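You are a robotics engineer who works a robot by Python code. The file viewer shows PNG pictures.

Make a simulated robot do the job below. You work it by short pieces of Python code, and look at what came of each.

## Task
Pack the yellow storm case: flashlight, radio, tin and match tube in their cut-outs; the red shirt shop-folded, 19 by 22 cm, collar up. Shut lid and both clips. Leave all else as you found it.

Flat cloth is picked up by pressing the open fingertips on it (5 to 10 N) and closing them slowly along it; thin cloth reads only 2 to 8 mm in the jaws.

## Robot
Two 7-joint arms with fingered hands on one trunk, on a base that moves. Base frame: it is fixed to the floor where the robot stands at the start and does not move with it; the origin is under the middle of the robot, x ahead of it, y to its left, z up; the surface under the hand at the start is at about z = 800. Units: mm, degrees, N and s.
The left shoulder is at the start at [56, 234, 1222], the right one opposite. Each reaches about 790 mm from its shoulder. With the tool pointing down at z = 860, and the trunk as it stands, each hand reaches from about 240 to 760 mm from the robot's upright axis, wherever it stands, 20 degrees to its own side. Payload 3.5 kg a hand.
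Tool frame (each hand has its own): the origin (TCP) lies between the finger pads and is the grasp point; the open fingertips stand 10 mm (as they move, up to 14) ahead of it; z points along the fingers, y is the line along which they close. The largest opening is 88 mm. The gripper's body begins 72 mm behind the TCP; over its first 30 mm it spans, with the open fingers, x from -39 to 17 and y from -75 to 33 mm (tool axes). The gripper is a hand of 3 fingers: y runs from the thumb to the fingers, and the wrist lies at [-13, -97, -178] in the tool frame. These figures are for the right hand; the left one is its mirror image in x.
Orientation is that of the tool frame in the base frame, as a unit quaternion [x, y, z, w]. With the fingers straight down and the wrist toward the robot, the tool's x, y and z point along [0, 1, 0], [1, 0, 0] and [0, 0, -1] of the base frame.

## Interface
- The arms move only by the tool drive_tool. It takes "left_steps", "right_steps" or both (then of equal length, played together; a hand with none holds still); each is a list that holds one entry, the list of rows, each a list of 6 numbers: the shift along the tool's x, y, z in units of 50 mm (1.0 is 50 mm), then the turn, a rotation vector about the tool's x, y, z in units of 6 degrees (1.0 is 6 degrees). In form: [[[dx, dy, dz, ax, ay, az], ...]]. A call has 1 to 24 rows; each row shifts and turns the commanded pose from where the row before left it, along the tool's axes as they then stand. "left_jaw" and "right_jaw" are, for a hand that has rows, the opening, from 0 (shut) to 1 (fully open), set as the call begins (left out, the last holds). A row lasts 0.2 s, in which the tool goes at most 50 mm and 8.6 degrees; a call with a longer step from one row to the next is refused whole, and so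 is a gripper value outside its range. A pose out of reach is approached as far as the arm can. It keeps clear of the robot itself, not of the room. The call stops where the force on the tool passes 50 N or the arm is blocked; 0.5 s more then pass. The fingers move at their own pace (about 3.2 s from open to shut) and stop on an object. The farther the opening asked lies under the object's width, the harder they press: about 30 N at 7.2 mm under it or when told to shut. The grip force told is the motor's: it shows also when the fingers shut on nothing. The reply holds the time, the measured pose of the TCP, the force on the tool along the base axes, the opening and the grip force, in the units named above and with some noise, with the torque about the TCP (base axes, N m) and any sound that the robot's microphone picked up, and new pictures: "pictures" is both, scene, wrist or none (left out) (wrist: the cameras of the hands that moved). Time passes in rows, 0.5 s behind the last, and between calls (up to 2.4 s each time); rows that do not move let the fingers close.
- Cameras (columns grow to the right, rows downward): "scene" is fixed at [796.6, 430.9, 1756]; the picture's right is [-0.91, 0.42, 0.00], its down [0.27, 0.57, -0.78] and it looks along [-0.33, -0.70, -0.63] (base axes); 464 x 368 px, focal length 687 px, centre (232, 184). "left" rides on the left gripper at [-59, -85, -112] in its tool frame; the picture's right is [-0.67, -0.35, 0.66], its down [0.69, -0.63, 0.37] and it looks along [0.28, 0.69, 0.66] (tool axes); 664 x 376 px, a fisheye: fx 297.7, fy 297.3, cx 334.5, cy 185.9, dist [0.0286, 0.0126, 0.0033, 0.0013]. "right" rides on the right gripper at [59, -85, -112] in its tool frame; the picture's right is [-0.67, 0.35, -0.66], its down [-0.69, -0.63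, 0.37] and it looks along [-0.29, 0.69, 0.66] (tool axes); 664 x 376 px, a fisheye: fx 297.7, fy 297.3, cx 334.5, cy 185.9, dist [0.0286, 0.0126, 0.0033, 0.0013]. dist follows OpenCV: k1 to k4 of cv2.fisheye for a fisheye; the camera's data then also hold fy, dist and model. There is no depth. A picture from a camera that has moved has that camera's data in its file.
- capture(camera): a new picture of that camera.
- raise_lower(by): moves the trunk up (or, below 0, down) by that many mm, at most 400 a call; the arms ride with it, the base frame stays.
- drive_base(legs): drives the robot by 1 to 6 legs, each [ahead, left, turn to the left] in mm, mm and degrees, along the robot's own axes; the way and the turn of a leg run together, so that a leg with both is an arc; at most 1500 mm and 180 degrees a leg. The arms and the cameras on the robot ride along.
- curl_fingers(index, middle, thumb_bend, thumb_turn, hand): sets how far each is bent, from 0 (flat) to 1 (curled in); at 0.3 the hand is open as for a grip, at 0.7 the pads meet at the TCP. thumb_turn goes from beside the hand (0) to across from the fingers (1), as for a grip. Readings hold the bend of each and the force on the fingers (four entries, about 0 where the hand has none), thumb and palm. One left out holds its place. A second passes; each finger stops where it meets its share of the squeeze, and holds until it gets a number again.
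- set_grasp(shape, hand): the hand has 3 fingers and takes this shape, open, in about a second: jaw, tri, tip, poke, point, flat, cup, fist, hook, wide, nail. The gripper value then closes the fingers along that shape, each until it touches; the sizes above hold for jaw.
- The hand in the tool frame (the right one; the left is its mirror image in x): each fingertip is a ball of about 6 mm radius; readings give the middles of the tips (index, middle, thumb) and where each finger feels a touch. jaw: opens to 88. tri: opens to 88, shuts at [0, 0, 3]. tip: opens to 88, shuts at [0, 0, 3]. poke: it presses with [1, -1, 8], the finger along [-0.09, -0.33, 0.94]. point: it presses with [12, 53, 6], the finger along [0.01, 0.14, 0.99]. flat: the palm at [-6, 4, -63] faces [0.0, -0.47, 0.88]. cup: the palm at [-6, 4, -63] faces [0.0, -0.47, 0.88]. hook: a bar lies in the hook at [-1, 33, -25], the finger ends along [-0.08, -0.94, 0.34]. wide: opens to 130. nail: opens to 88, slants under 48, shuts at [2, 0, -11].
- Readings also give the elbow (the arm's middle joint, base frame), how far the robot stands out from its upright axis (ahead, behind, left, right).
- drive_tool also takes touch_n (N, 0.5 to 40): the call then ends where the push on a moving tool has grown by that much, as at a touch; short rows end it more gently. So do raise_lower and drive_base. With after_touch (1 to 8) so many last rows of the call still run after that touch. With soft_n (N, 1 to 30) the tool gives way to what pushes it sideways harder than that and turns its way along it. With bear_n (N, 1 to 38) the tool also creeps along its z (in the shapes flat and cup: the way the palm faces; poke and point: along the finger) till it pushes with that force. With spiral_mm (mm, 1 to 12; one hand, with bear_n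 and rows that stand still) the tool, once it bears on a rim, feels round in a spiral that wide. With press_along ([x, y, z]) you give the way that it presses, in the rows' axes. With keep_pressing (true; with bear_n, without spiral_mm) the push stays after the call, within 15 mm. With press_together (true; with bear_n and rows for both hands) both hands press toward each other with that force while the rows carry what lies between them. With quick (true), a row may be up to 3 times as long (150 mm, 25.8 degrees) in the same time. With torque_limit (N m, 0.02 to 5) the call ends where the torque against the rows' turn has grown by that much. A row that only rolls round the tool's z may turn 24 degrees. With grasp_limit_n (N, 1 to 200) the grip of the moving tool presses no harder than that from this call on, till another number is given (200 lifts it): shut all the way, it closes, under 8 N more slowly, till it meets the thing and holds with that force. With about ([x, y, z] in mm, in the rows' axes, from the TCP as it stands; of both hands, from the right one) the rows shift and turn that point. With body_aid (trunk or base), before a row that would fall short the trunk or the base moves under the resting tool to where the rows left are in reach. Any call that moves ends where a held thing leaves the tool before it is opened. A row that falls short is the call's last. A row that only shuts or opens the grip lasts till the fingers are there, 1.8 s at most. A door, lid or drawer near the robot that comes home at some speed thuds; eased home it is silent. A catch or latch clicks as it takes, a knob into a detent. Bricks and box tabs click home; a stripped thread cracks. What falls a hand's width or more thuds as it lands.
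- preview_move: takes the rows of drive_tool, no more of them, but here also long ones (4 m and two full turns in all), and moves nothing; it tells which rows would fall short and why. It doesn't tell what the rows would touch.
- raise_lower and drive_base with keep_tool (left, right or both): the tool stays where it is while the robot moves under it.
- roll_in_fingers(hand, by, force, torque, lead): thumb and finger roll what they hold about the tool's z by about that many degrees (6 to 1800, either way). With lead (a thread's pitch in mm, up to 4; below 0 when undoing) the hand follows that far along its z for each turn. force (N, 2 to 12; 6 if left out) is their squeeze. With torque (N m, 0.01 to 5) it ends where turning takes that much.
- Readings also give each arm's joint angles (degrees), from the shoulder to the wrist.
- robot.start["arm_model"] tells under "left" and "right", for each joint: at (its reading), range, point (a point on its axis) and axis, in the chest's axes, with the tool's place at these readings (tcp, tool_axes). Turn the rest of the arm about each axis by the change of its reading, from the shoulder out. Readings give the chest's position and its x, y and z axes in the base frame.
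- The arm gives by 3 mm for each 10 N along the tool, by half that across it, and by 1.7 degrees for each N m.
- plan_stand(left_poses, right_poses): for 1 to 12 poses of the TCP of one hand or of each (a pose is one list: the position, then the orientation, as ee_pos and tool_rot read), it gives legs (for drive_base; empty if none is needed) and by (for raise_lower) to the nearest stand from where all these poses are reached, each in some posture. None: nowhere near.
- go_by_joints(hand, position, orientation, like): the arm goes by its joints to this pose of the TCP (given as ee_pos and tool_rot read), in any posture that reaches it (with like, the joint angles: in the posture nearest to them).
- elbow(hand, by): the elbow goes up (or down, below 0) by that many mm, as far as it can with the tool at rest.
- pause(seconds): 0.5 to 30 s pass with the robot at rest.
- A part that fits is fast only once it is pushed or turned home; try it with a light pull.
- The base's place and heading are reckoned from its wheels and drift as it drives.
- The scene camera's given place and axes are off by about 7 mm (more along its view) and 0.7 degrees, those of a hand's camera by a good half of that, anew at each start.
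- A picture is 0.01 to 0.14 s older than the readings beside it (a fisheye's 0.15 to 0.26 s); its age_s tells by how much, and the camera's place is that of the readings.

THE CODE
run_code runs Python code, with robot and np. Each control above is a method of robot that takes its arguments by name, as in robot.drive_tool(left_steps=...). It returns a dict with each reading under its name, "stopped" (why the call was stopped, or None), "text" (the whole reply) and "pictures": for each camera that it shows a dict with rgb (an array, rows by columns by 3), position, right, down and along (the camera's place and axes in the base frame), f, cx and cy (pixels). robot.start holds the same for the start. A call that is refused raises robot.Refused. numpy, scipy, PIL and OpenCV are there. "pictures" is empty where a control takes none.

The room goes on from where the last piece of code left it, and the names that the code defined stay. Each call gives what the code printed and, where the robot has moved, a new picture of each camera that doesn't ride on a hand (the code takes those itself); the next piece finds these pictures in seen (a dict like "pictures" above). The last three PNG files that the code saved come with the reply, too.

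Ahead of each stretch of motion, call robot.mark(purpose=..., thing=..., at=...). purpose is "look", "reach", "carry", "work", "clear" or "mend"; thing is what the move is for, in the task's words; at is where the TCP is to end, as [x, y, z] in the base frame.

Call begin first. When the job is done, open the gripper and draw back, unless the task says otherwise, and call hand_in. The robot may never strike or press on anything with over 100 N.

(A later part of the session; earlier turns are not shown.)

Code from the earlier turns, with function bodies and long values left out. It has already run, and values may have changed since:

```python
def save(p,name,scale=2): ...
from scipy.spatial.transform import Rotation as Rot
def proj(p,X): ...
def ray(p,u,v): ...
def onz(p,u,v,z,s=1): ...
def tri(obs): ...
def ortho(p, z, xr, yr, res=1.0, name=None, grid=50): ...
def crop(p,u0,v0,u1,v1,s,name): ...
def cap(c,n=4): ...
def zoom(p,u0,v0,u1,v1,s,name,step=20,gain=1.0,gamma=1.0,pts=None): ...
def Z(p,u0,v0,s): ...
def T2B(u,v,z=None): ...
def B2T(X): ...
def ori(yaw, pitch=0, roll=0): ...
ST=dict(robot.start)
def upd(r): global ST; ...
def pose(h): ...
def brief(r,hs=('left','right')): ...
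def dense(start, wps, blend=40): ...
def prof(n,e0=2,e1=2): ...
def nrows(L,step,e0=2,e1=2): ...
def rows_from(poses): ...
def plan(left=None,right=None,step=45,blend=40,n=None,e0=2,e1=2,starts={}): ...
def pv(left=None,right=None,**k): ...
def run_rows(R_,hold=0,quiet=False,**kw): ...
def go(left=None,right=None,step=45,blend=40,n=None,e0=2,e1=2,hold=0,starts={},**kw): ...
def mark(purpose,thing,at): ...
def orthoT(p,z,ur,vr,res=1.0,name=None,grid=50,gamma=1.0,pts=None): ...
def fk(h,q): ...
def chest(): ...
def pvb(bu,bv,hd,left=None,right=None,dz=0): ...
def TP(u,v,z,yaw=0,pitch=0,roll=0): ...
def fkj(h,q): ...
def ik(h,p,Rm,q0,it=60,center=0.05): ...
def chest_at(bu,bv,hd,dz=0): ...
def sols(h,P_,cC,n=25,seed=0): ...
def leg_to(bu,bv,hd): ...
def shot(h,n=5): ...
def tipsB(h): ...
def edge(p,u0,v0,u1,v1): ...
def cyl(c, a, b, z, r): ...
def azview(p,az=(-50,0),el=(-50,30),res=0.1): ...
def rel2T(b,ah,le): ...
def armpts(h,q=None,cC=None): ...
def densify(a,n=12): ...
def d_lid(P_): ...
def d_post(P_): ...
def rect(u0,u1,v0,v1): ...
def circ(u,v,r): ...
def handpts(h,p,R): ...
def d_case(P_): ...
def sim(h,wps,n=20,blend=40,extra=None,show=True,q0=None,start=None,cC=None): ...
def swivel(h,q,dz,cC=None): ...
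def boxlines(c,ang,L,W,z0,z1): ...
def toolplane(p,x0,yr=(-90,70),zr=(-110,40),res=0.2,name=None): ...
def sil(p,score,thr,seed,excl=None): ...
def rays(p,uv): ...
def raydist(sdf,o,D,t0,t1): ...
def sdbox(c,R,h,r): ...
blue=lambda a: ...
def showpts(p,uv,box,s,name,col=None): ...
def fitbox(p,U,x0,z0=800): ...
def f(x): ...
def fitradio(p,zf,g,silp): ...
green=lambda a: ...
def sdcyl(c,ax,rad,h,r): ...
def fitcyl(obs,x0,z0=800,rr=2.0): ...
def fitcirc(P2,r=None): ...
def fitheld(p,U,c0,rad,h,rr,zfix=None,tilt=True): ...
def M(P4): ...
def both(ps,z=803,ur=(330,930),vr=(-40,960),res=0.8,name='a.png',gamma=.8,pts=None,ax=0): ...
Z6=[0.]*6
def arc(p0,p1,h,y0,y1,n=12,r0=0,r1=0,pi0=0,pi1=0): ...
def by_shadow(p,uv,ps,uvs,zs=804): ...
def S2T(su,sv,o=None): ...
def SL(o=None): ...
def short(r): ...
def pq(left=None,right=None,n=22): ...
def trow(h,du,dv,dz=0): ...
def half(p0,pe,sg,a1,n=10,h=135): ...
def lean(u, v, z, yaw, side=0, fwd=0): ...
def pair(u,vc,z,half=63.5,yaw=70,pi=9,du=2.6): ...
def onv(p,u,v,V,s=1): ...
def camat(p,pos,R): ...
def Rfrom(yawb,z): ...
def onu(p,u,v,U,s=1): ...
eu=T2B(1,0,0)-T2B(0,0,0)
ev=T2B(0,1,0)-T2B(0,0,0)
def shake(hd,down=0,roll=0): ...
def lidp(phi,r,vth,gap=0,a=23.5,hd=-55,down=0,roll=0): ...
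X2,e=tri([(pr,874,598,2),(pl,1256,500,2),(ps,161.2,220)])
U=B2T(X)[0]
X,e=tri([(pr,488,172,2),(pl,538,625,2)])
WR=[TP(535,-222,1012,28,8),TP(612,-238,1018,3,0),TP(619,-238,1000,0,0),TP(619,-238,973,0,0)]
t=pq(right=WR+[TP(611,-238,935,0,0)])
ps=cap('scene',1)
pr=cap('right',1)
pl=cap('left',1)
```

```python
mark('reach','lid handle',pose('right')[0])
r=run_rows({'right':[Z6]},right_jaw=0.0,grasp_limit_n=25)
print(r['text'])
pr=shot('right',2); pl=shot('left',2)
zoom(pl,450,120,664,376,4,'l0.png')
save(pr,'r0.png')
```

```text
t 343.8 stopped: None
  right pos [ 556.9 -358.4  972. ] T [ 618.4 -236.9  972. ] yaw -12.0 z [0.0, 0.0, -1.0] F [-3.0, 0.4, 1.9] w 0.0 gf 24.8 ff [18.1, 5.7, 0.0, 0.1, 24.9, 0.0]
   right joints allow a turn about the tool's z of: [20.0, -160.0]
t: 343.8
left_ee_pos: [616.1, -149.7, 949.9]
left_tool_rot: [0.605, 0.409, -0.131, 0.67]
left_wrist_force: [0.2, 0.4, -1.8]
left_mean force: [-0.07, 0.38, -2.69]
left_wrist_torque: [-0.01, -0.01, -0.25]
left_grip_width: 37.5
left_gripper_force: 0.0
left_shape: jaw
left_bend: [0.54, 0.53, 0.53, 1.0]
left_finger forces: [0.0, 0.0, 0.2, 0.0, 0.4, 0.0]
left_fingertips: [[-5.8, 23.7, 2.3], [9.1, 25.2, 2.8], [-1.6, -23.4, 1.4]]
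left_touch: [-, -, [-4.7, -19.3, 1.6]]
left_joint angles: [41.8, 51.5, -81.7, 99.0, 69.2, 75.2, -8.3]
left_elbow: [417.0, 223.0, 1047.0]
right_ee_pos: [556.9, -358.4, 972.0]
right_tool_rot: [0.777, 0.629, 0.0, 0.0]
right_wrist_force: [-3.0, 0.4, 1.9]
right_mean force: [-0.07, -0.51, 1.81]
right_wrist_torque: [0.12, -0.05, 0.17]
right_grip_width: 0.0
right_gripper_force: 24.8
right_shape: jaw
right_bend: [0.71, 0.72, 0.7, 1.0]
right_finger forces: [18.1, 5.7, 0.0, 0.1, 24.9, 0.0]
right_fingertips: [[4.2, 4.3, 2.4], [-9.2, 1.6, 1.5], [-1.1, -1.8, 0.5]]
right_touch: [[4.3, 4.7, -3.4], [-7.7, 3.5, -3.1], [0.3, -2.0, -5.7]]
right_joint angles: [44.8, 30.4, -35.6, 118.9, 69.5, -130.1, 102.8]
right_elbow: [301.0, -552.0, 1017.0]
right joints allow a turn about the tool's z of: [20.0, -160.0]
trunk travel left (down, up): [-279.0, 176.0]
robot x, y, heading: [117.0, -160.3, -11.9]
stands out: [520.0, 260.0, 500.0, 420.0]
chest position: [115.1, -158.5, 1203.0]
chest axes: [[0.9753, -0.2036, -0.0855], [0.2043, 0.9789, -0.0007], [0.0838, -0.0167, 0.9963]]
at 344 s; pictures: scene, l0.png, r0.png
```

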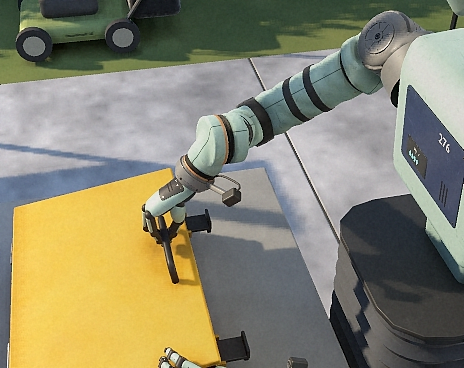

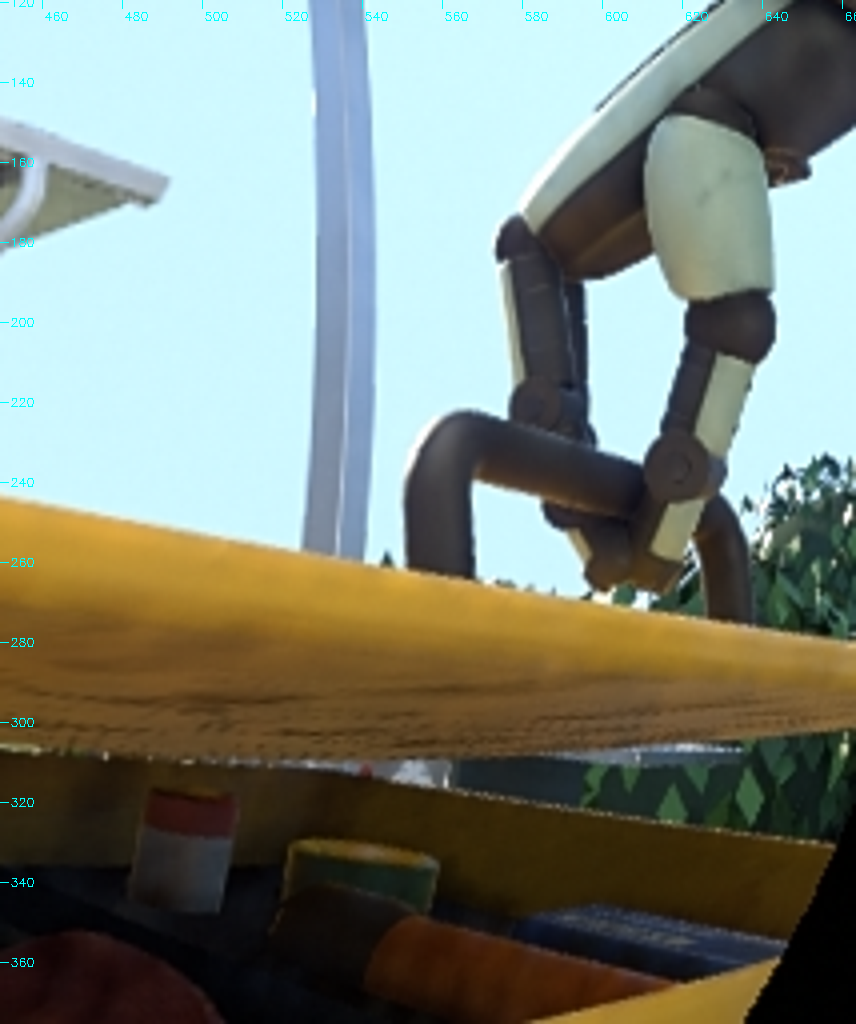

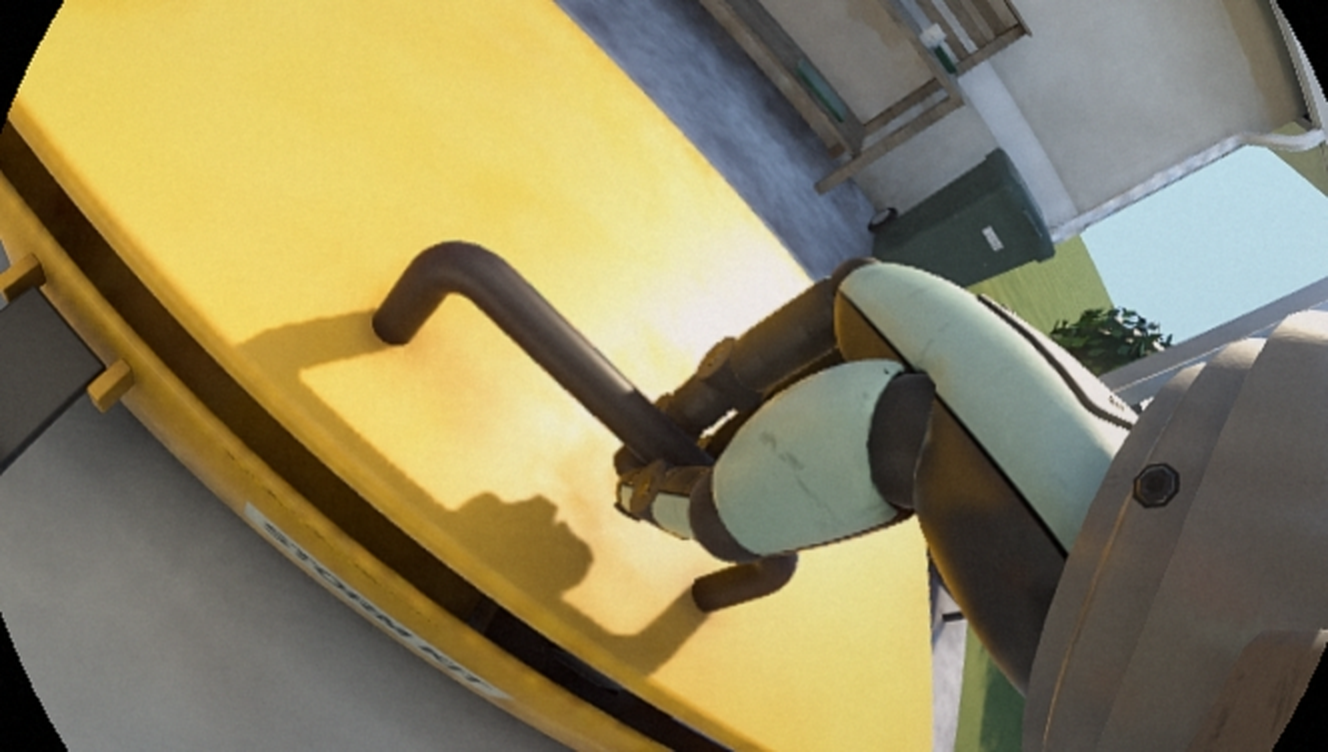

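```python
ps=cap('scene',6)
def box(u0,u1,v0,v1,z): return [T2B(u0,v0,z),T2B(u1,v0,z),T2B(u1,v1,z),T2B(u0,v1,z),T2B(u0,v0,z)]
zoom(ps,200,315,270,368,12,'a.png',step=10,gamma=.55,pts=[box(521,568,-57,-96,871),[T2B(522,-57,887),T2B(522,-96,887)]])
zoom(ps,170,195,230,245,12,'b.png',step=10,gamma=.55,pts=[box(521,568,-350,-392,871),[T2B(522,-350,887),T2B(522,-392,887)]])
pr=shot('right',4)
zoom(pr,0,80,140,260,6,'c.png',gamma=.7,pts=[box(521,568,-57,-96,871)])
```

```text
at 344 s; pictures: a.png, b.png, c.png
```

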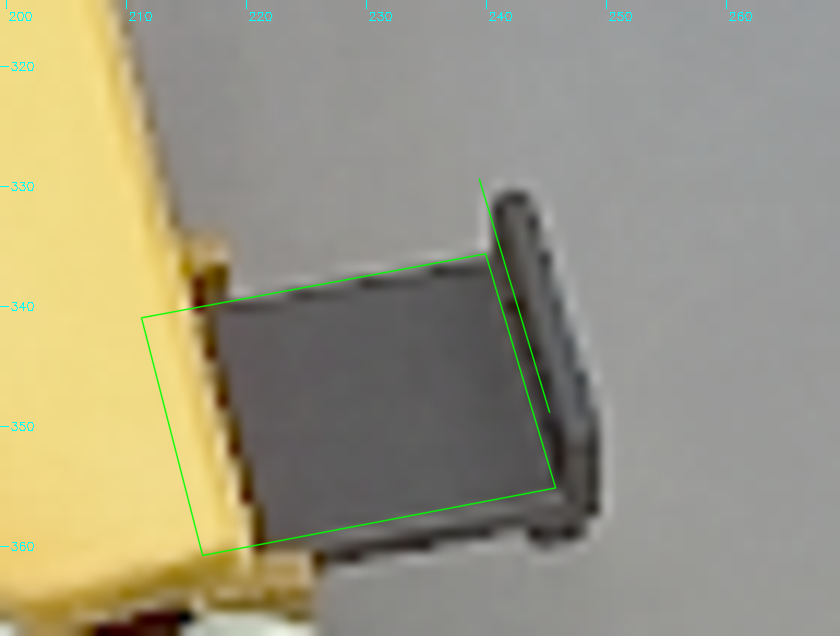

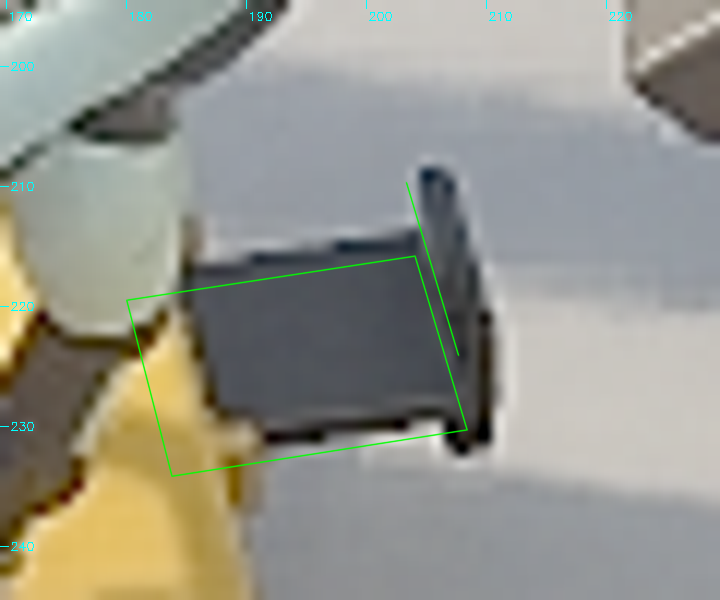

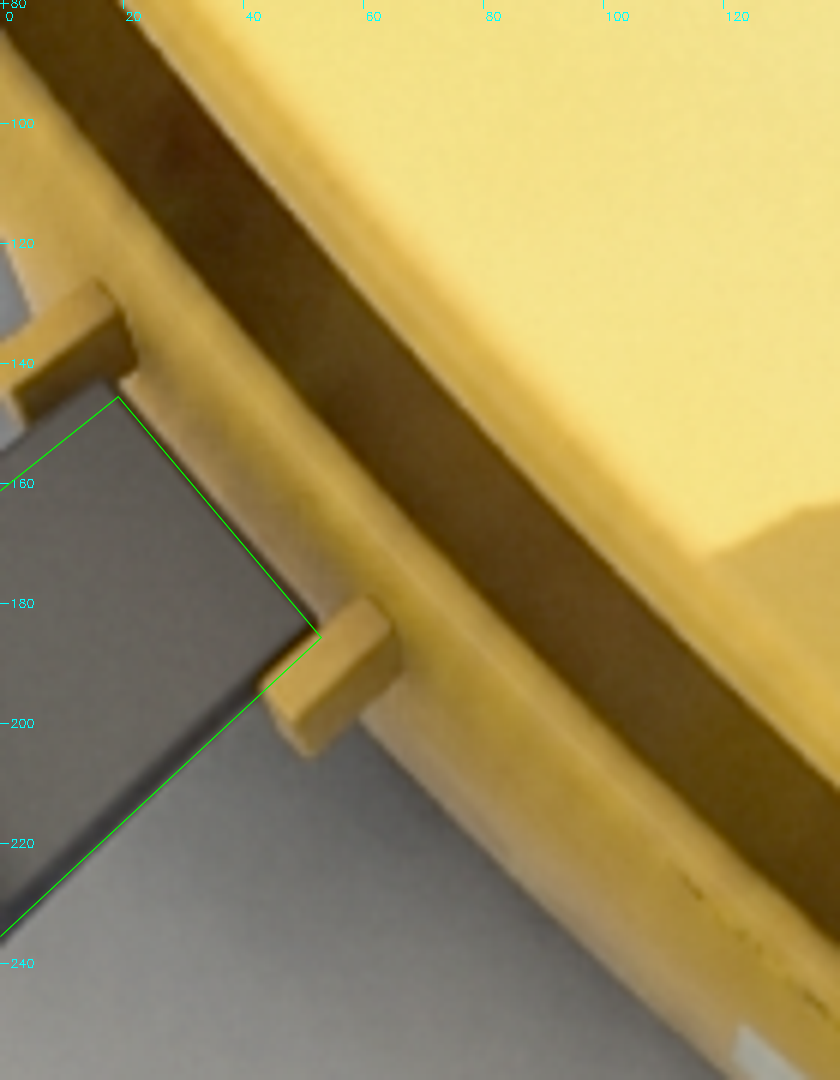

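```python
def shakeR(hd,down=0,roll=0):
    # mirror of shake for right hand (hd = heading of the right tool)
    c,s=np.cos(np.radians(hd)),np.sin(np.radians(hd));z=c*eu+s*ev;y=s*eu-c*ev
    R=Rot.from_matrix(np.stack([np.cross(y,z),y,z],1))
    return R*Rot.from_euler('y',-down,degrees=True)*Rot.from_euler('z',-roll,degrees=True)
def arcpt(th,v,r=32,off=8,P=(568,869)):
    a=np.radians(th);return np.array([P[0]-r*np.cos(a)-off*np.sin(a),v,P[1]+r*np.sin(a)-off*np.cos(a)])
def tcp_for(h,pt,R):
    tip=np.array([-5.5 if h=='left' else 5.5,5,3.]);return (T2B(*pt)-R.apply(tip),R)
c,C=chest()
print('chest T',B2T(c))
for bu in (147,97,47):
  for (hd,dn,ro) in ((-45,18,-15),(-30,18,-15),(-60,18,-15),(-45,25,0),(-45,10,-30)):
    R=shake(hd,dn,ro)
    for v in (-75,-375):
        w=[tcp_for('left',arcpt(t,v),R) for t in (0,45,90)]
        cc=c+(bu-147.3)*eu
        q=np.array(ST['left_joint angles']);o=[]
        for p,_ in w:
            q,e,_=ik('left',C.T@(p-cc),C.T@R.as_matrix(),q,80,0.02);A=armpts('left',q,(cc,C));o.append((q.round(0),round(e),A[1].round(0),A[3].round(0)))
        print(bu,(hd,dn,ro),v,o[0][0],'e',o[0][1],o[2][1],'elb',o[0][2],'wr',o[0][3])
```

```text
chest T [ 145.1 -131.6 1203. ]
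147 (-45, 18, -15) -75 [ 22.  35. -73. 120. 112.  91. -32.] e 0 0 elb [285. 252. 951.] wr [343. -28. 925.]
147 (-45, 18, -15) -375 [ 29. -23. -69.  59. 102.  88. -30.] e 19 10 elb [285. -43. 958.] wr [ 349. -319.  915.]
147 (-30, 18, -15) -75 [ 13.  21. -66. 114.  98. 103. -42.] e 0 0 elb [244. 192. 914.] wr [338. -80. 925.]
147 (-30, 18, -15) -375 [ 46. -23. -80.  41. 112. 112. -23.] e 128 98 elb [335. -55. 991.] wr [ 397. -311.  876.]
147 (-60, 18, -15) -75 [ 33.  46. -82. 122. 123.  75. -19.] e 0 0 elb [ 330.  294. 1005.] wr [362.  20. 925.]
147 (-60, 18, -15) -375 [ 34. -13. -74.  73. 118.  77. -33.] e 0 0 elb [318.   3. 948.] wr [ 362. -280.  925.]
147 (-45, 25, 0) -75 [ 21.  35. -73. 119. 108.  91. -47.] e 0 0 elb [285. 254. 952.] wr [343. -26. 921.]
147 (-45, 25, 0) -375 [ 28. -23. -69.  59.  97.  87. -45.] e 16 9 elb [282. -42. 956.] wr [ 347. -318.  912.]
147 (-45, 10, -30) -75 [ 23.  37. -74. 120. 118.  88. -14.] e 0 0 elb [294. 259. 959.] wr [346. -22. 927.]
147 (-45, 10, -30) -375 [ 30. -23. -70.  61. 107.  85. -14.] e 0 7 elb [287. -43. 959.] wr [ 346. -322.  927.]
97 (-45, 18, -15) -75 [ 29.  35. -72. 114. 121.  87. -28.] e 0 0 elb [275. 248. 967.] wr [343. -28. 925.]
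97 (-45, 18, -15) -375 [ 39. -23. -66.  51. 110.  83. -25.] e 22 11 elb [271. -49. 979.] wr [ 352. -318.  916.]
97 (-30, 18, -15) -75 [ 21.  22. -63. 109. 106. 101. -39.] e 0 0 elb [236. 189. 925.] wr [338. -80. 925.]
97 (-30, 18, -15) -375 [ 54. -23. -77.  31. 122. 101. -16.] e 147 114 elb [ 309.  -63. 1016.] wr [ 412. -298.  886.]
97 (-60, 18, -15) -75 [ 40.  46. -82. 115. 130.  69. -14.] e 0 0 elb [ 311.  286. 1022.] wr [362.  20. 925.]
97 (-60, 18, -15) -375 [ 41. -13. -71.  65. 125.  71. -29.] e 0 0 elb [297.  -3. 967.] wr [ 362. -280.  925.]
97 (-45, 25, 0) -75 [ 29.  35. -72. 113. 117.  87. -42.] e 0 0 elb [275. 249. 968.] wr [343. -26. 921.]
97 (-45, 25, 0) -375 [ 38. -23. -66.  51. 106.  83. -40.] e 19 9 elb [268. -49. 977.] wr [ 350. -316.  912.]
97 (-45, 10, -30) -75 [ 31.  37. -73. 114. 126.  83. -10.] e 0 0 elb [280. 254. 974.] wr [346. -22. 927.]
97 (-45, 10, -30) -375 [ 37. -23. -63.  53. 112.  77. -11.] e 14 7 elb [263. -47. 973.] wr [ 351. -315.  921.]
47 (-45, 18, -15) -75 [ 36.  35. -71. 106. 129.  82. -24.] e 0 0 elb [258. 240. 984.] wr [343. -28. 925.]
47 (-45, 18, -15) -375 [ 50. -23. -64.  38. 120.  75. -17.] e 42 22 elb [ 253.  -59. 1007.] wr [ 362. -307.  913.]
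47 (-30, 18, -15) -75 [ 28.  22. -62. 102. 115.  97. -35.] e 0 0 elb [226. 184. 941.] wr [338. -80. 925.]
47 (-30, 18, -15) -375 [ 61. -23. -68.  13. 127.  85.  -7.] e 165 116 elb [ 279.  -70. 1042.] wr [ 444. -249.  889.]
47 (-60, 18, -15) -75 [ 46.  45. -82. 107. 136.  63.  -9.] e 0 0 elb [ 288.  274. 1038.] wr [362.  20. 925.]
47 (-60, 18, -15) -375 [ 48. -14. -68.  55. 131.  62. -23.] e 0 0 elb [270. -16. 990.] wr [ 362. -280.  925.]
47 (-45, 25, 0) -75 [ 36.  35. -72. 106. 124.  82. -37.] e 0 0 elb [259. 241. 986.] wr [343. -26. 921.]
47 (-45, 25, 0) -375 [ 49. -23. -64.  38. 115.  75. -32.] e 38 19 elb [ 252.  -58. 1006.] wr [ 360. -306.  909.]
47 (-45, 10, -30) -75 [ 37.  36. -72. 107. 134.  77.  -6.] e 0 0 elb [261. 245. 990.] wr [346. -22. 927.]
47 (-45, 10, -30) -375 [ 47. -23. -61.  41. 121.  70.  -4.] e 29 15 elb [ 248.  -56. 1001.] wr [ 358. -308.  918.]
at 344 s; pictures: none, as the robot has not moved
```

```python
for bu in (147.3,97):
  for (hd,dn,ro) in ((-45,18,-15),(-35,18,-15),(-55,18,-15),(-45,25,-25),(-45,15,-30)):
    R=shake(hd,dn,ro)
    w=[tcp_for('left',arcpt(t,-75),R) for t in (0,45,90)]
    print(bu,'L',(hd,dn,ro),pvb(bu,-133,-11.9,left=w)[:260])
  for (hd,dn,ro) in ((45,18,-15),(30,18,-15),(15,18,-15),(55,18,-15),(35,25,-25),(35,15,-30)):
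    R=shakeR(hd,dn,ro)
    w=[tcp_for('right',arcpt(t,-375),R) for t in (0,45,90)]
    cc=c+(bu-147.3)*eu;q=np.array(ST['left_joint angles'])
    q,e,_=ik('right',C.T@(w[0][0]-cc),C.T@R.as_matrix(),q,80,0.02);A=armpts('right',q,(cc,C))
    print(bu,'R',(hd,dn,ro),q.round(0),round(e),A[1].round(0),A[3].round(0),pvb(bu,-133,-11.9,right=w)[:260])
```

```text
147.3 L (-45, 18, -15) every row is in reach
147.3 L (-35, 18, -15) every row is in reach
147.3 L (-55, 18, -15) every row is in reach
147.3 L (-45, 25, -25) every row is in reach
147.3 L (-45, 15, -30) every row is in reach
147.3 R (45, 18, -15) [ 26.  72. -82. 125. 114.  73.   6.] 0 [ 274. -641. 1098.] [ 343. -422.  925.] every row is in reach
147.3 R (30, 18, -15) [ 18.  62. -72. 127. 113.  92. -11.] 0 [ 256. -619. 1044.] [ 338. -370.  925.] every row is in reach
147.3 R (15, 18, -15) [ 10.  48. -60. 125. 105. 109. -27.] 0 [ 229. -575.  984.] [ 346. -319.  925.] every row is in reach
147.3 R (55, 18, -15) [ 32.  77. -88. 123. 110.  60.  17.] 0 [ 281. -648. 1125.] [ 354. -455.  925.] every row is in reach
147.3 R (35, 25, -25) [ 24.  68. -73. 132. 132.  88. -10.] 0 [ 276. -632. 1078.] [ 354. -381.  962.] every row is in reach
147.3 R (35, 15, -30) [ 24.  68. -76. 129. 125.  82.   8.] 0 [ 271. -633. 1078.] [ 345. -390.  942.] every row is in reach
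97 L (-45, 18, -15) every row is in reach
97 L (-35, 18, -15) every row is in reach
97 L (-55, 18, -15) every row is in reach
97 L (-45, 25, -25) every row is in reach
97 L (-45, 15, -30) every row is in reach
97 R (45, 18, -15) [ 33.  70. -82. 119. 122.  68.   8.] 0 [ 251. -631. 1099.] [ 343. -422.  925.] every row is in reach
97 R (30, 18, -15) [ 25.  60. -71. 121. 122.  88.  -9.] 0 [ 237. -610. 1047.] [ 338. -370.  925.] every row is in reach
97 R (15, 18, -15) [ 17.  47. -59. 119. 113. 105. -26.] 0 [ 216. -568.  987.] [ 346. -319.  925.] every row is in reach
97 R (55, 18, -15) [ 38.  74. -88. 116. 117.  54.  20.] 0 [ 257. -638. 1124.] [ 354. -455.  925.] every row is in reach
97 R (35, 25, -25) [ 31.  66. -72. 125. 141.  82.  -9.] 0 [ 254. -622. 1081.] [ 354. -381.  962.] every row is in reach
97 R (35, 15, -30) [ 30.  66. -75. 123. 133.  77.   9.] 0 [ 249. -624. 1080.] [ 345. -390.  942.] every row is in reach
at 344 s; pictures: scene
```

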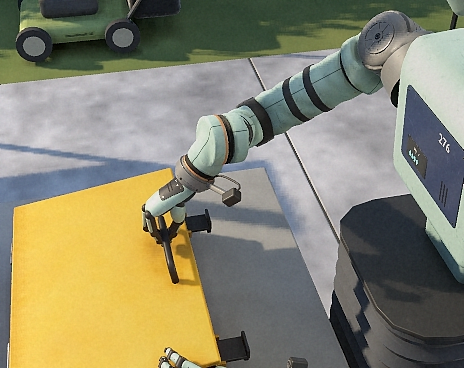

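```python
RL=shake(-45,18,-15)
p0,R0=pose('left')
w1=(p0+R0.apply([0,0,-65]),R0)
w2=(T2B(545,32,940),shake(-50,10,15))
w3=(T2B(503,-15,885),RL)
L_=plan(left=[w1,w2,w3],n=17,blend=25,e0=2,e1=3)['left']
# how far is the thumb out after each row
p,R=p0.copy(),R0
for i,row in enumerate(L_):
    p=p+R.apply(np.array(row[:3])*50);R=R*Rot.from_rotvec(np.radians(np.array(row[3:])*6))
    print(i,B2T(p+R.apply([-1.6,-23.4,1.4])).round(0),B2T(p+R.apply([9,25,3])).round(0))
pR,RR=pose('right');t=B2T(pR)
R_=[Z6]*6+plan(right=[(T2B(t[0]-5.2,t[1],t[2]-19),RR),(T2B(t[0]-9.3,t[1],t[2]-39),RR)],n=11,e0=2,e1=5)['right']
print(short(robot.preview_move(left_steps=[L_],right_steps=[R_])))
```

```text
0 [614. -23. 935.] [650.  -2. 962.]
1 [602.  -6. 936.] [638.  15. 963.]
2 [586.  15. 938.] [623.  36. 964.]
3 [574.  21. 938.] [612.  44. 961.]
4 [565.  20. 937.] [604.  45. 957.]
5 [556.  19. 937.] [595.  45. 952.]
6 [547.  19. 936.] [587.  46. 948.]
7 [538.  18. 936.] [578.  47. 943.]
8 [530.  16. 935.] [569.  46. 938.]
9 [523.  10. 930.] [561.  42. 929.]
10 [516.   2. 923.] [554.  35. 918.]
11 [510.  -6. 916.] [546.  28. 907.]
12 [504. -14. 909.] [538.  20. 896.]
13 [498. -22. 902.] [530.  13. 885.]
14 [494. -28. 897.] [523.   7. 878.]
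15 [491. -31. 894.] [519.   4. 872.]
16 [490. -33. 892.] [517.   2. 870.]
every row is in reach
at 344 s; pictures: scene
```

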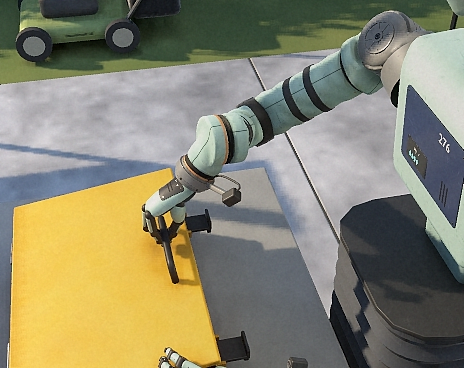

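```python
mark('work','lid (ease it shut; left hand goes to the left clip)',T2B(t[0]-9.3,t[1],t[2]-39))
r=run_rows({'left':L_,'right':R_})
pl=shot('left',4);pr=shot('right',3)
save(pl,'l0.png');save(pr,'r0.png')
```

```text
t 347.5 stopped: None
  left pos [ 488.8 -117.3  884.4] T [502.5 -14.9 884.4] yaw 37.7 z [0.52, -0.798, -0.305] F [1.0, 0.9, -1.4] w 37.0 gf 0.0 ff [0.1, 0.1, 0.1, 0.0, 0.1, 0.0]
  right pos [ 547.8 -356.7  933.5] T [ 609.2 -237.1  933.5] yaw -12.0 z [0.0, 0.0, -1.0] F [-1.3, 1.9, 0.6] w 0.0 gf 25.0 ff [8.3, 0.1, 0.0, 0.0, 24.1, 0.0]
   left joints allow a turn about the tool's z of: [360.0, -50.0] | right joints allow a turn about the tool's z of: [30.0, -310.0]
at 348 s; pictures: scene, l0.png, r0.png
```

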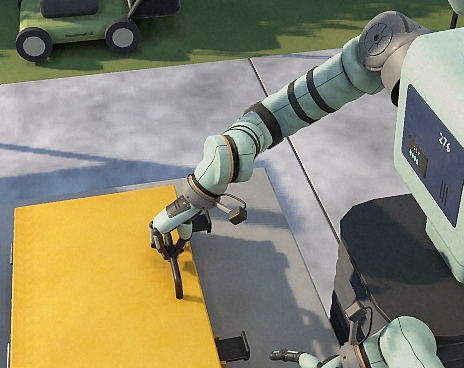

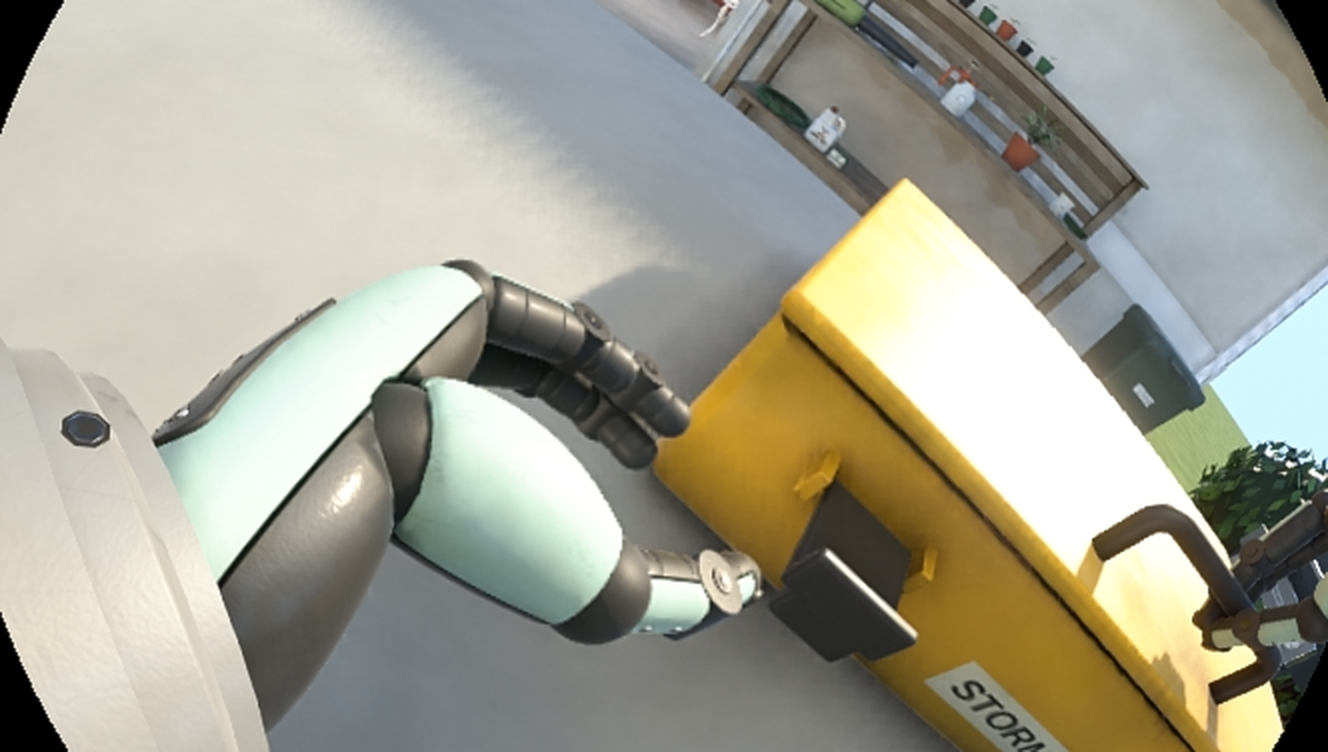

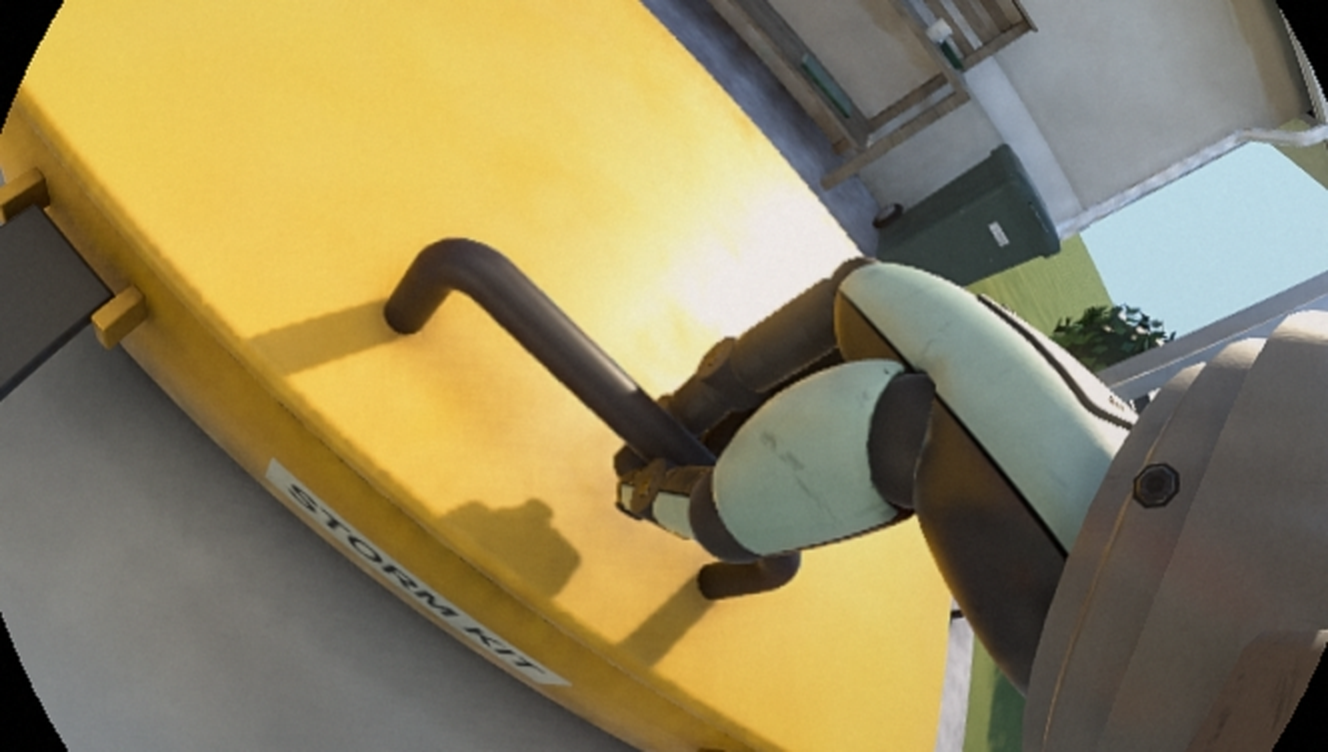

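```python
zoom(pl,370,130,490,340,5,'a.png',gamma=.7)
zoom(pr,0,60,120,220,6,'b.png',gamma=.7)
print(ST['right_mean force'] if 'right_mean force' in ST else None, ST['right_touch'],ST['right_fingertips'])
print(B2T(pl['position']),B2T(pr['position']))
```

```text
[-0.07, -0.51, 1.81] [[5.8, 7.8, -10.8], None, [0.6, -1.9, -4.5]] [[5.3, 3.7, 2.3], [-8.9, 0.2, 1.8], [-0.6, -2.6, 1.0]]
[396.6  -4.6 992.4] [ 524.1 -178.2 1045.3]
at 348 s; pictures: a.png, b.png
```

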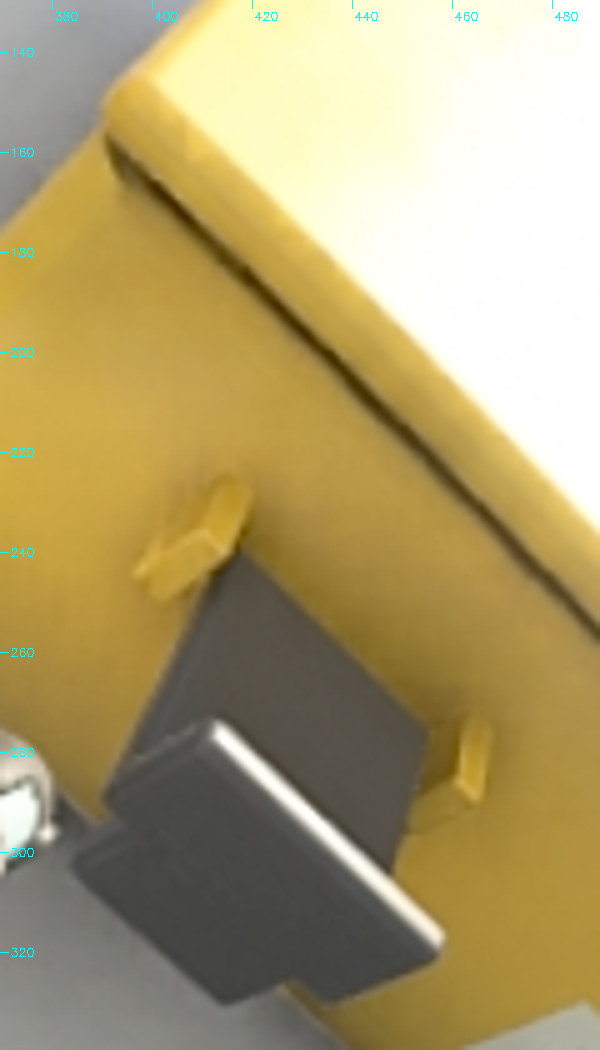

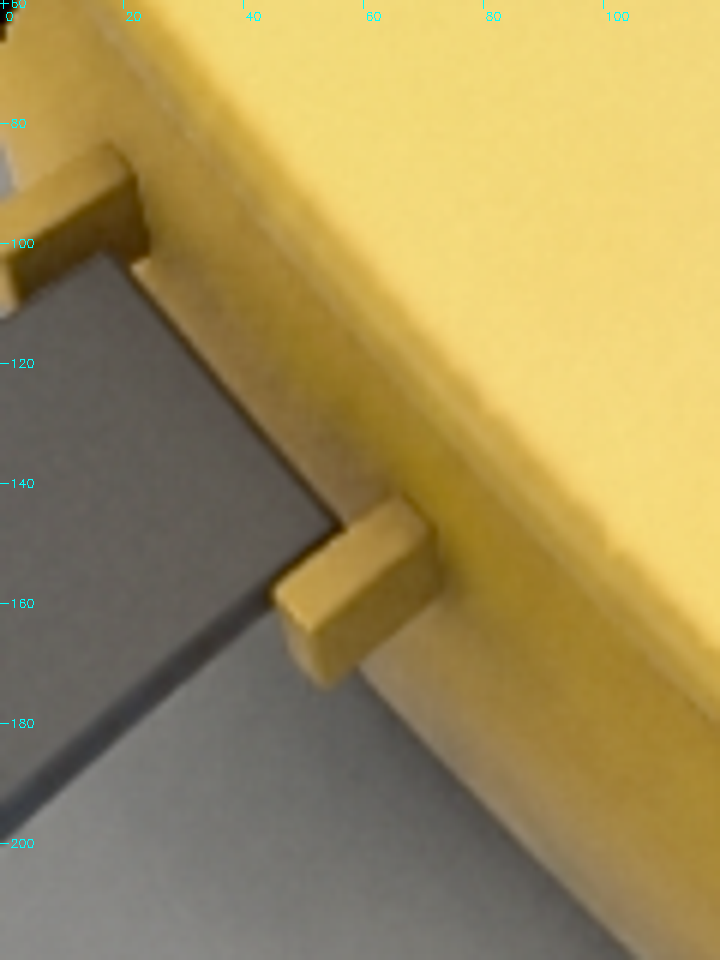

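```python
def A(x,y): return (370+(x+.5)/5-.5,130+(y+.5)/5-.5)
def Bq(x,y): return (0+(x+.5)/6-.5,60+(y+.5)/6-.5)
for nm,a,b in (('plate rear left',(242,549),(106,252)),('plate rear right',(428,730),(336,521)),('lug R front top right',(476,798),(314,626)),('lug R front top left',(458,783),(276,592)),('lug R wall top right',(491,730),(435,527)),('lug L wall top right',(253,492),(133,170))):
    X,e=tri([(pl,*A(*a)),(pr,*Bq(*b))]);print(nm,B2T(X),e)
for nm,a in (('lip top L',(213,722)),('lip top R',(443,940)),('plate tip L bottom',(103,797)),('plate tip R bottom',(332,1003)),('tab L',(72,868)),('tab R',(228,1005))):
    print(nm,[onu(pl,*A(*a),U).round(1) for U in (516,519,522)])
for nm,a in (('gap top',(300,318)),('gap bot',(294,328)),('lid top',(330,262))):
    print(nm,[onu(pl,*A(*a),U).round(1) for U in (574,577)])
```

```text
plate rear left [565.8 -56.6 872.8] [1.8, 1.8]
plate rear right [566.3 -96.2 873. ] [2.3, 2.3]
lug R front top right [ 557.3 -105.   876.7] [2.3, 2.3]
lug R front top left [ 556.4 -100.5  877.3] [2.5, 2.5]
lug R wall top right [ 572.  -104.8  876.9] [2.3, 2.3]
lug L wall top right [572.  -52.7 876.8] [1.7, 1.7]
lip top L [array([516. , -56.7, 887.4]), array([519. , -58.1, 884.8]), array([522. , -59.4, 882.1])]
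lip top R [array([516. , -96.6, 887.3]), array([519. , -98.9, 884.6]), array([ 522. , -101.3,  882. ])]
plate tip L bottom [array([516. , -57.8, 866.9]), array([519. , -59.2, 863.8]), array([522. , -60.5, 860.6])]
plate tip R bottom [array([516. , -99.1, 867.2]), array([ 519. , -101.5,  864. ]), array([ 522. , -103.9,  860.9])]
tab L [array([516. , -64.3, 853.6]), array([519. , -65.8, 850.1]), array([522. , -67.3, 846.6])]
tab R [array([516. , -93.2, 853.9]), array([519. , -95.4, 850.4]), array([522. , -97.6, 846.9])]
gap top [array([574. , -39.4, 899.2]), array([577. , -40. , 897.6])]
gap bot [array([574. , -39.9, 897.5]), array([577. , -40.5, 895.9])]
lid top [array([574. , -36.4, 908.3]), array([577. , -36.9, 906.9])]
at 348 s; pictures: none, as the robot has not moved
```

```python
mark('work','lid (press it home and hold the case)',T2B(609.2,-237.1,918))
r=run_rows({'right':[[0,0,.12,0,0,0],[0,0,.08,0,0,0]]+[Z6]*6},bear_n=18,keep_pressing=True)
print(r['right_mean force'],r['right_touch'],r['right_fingertips'],r['right_bend'])
pl2=shot('left',4);pr2=shot('right',2)
save(pl2,'l0.png');save(pr2,'r0.png')
```

```text
t 349.3 stopped: None
  right pos [ 547.1 -357.2  918.7] T [ 608.6 -237.8  918.7] yaw -12.0 z [0.007, 0.001, -1.0] F [-4.9, -0.8, 17.5] w 0.0 gf 25.2 ff [0.0, 0.1, 0.1, 0.0, 1.7, 0.1]
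   right joints allow a turn about the tool's z of: [50.0, -310.0]
[-4.42, -0.28, 16.21] [None, None, [-0.2, -2.0, -21.1]] [[5.7, 1.7, 0.5], [-7.6, 2.7, 0.5], [-1.5, 0.9, -0.8]] [0.72, 0.72, 0.73, 1.0]
at 349 s; pictures: scene, l0.png, r0.png
```

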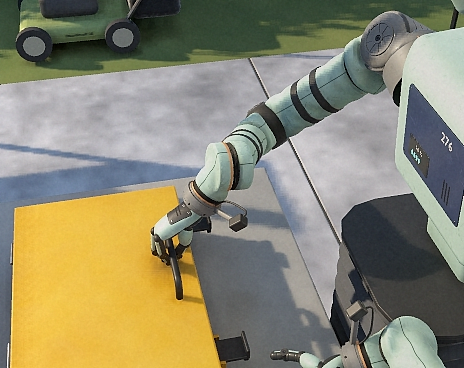

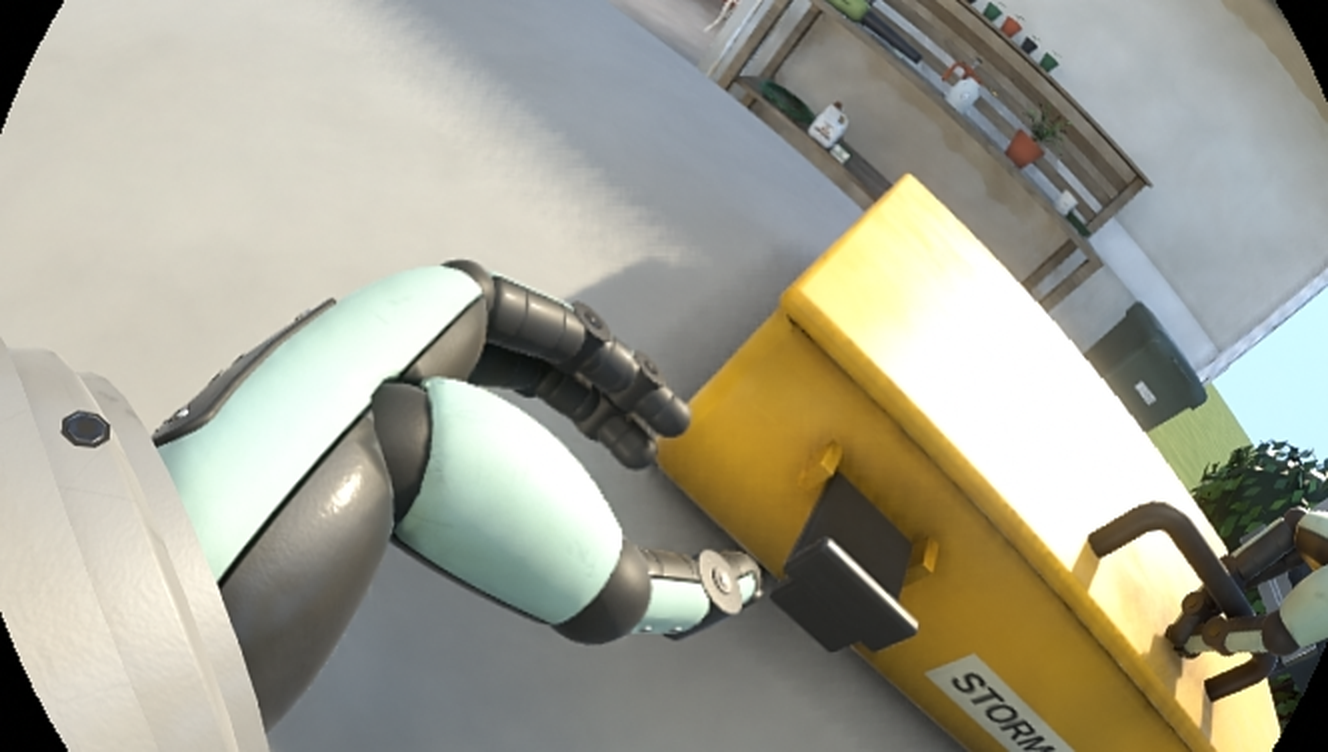

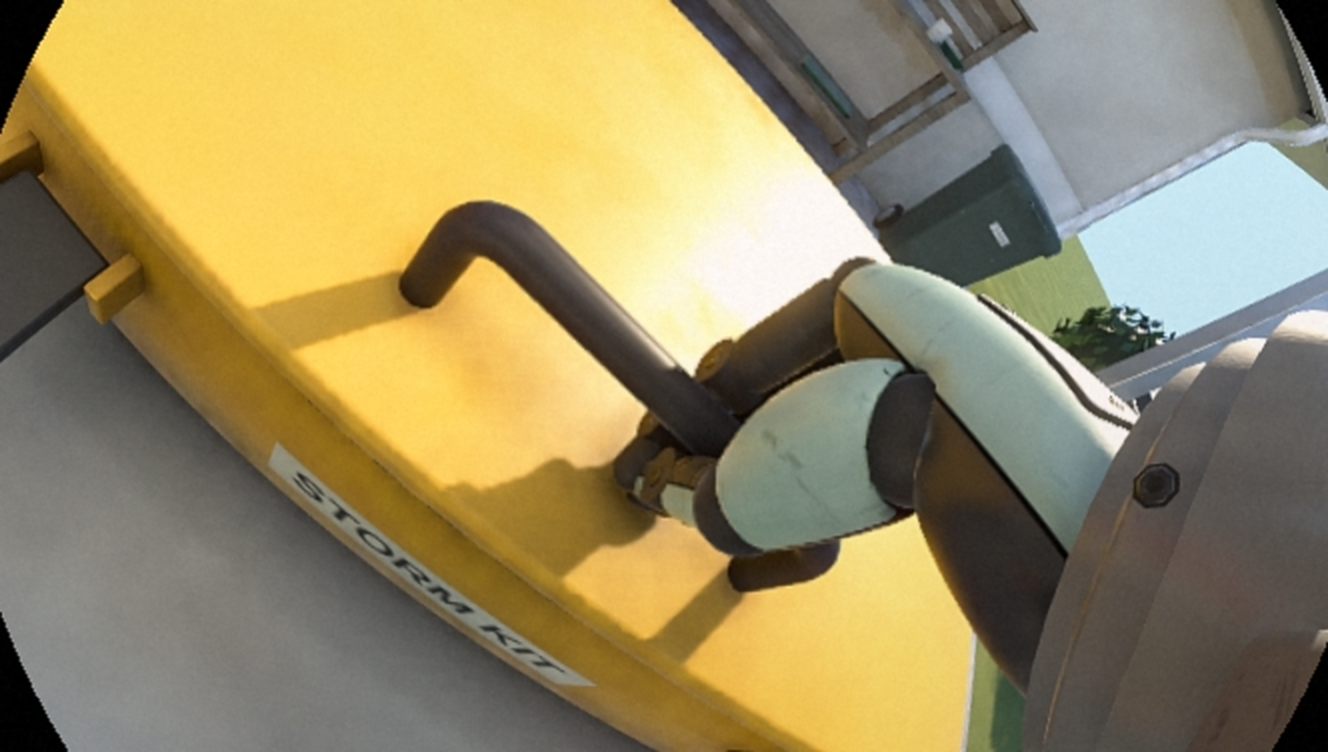

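```python
zoom(pl2,370,130,490,340,5,'a.png',gamma=.7)
zoom(pr2,0,40,120,200,6,'b.png',gamma=.7)
print(B2T(pose('left')[0]),pose('left')[1].as_quat(),RL.as_quat())
```

```text
[501.3 -15.  884.9] [ 0.3  0.8 -0.3  0.5] [ 0.3  0.8 -0.3  0.5]
at 349 s; pictures: a.png, b.png
```

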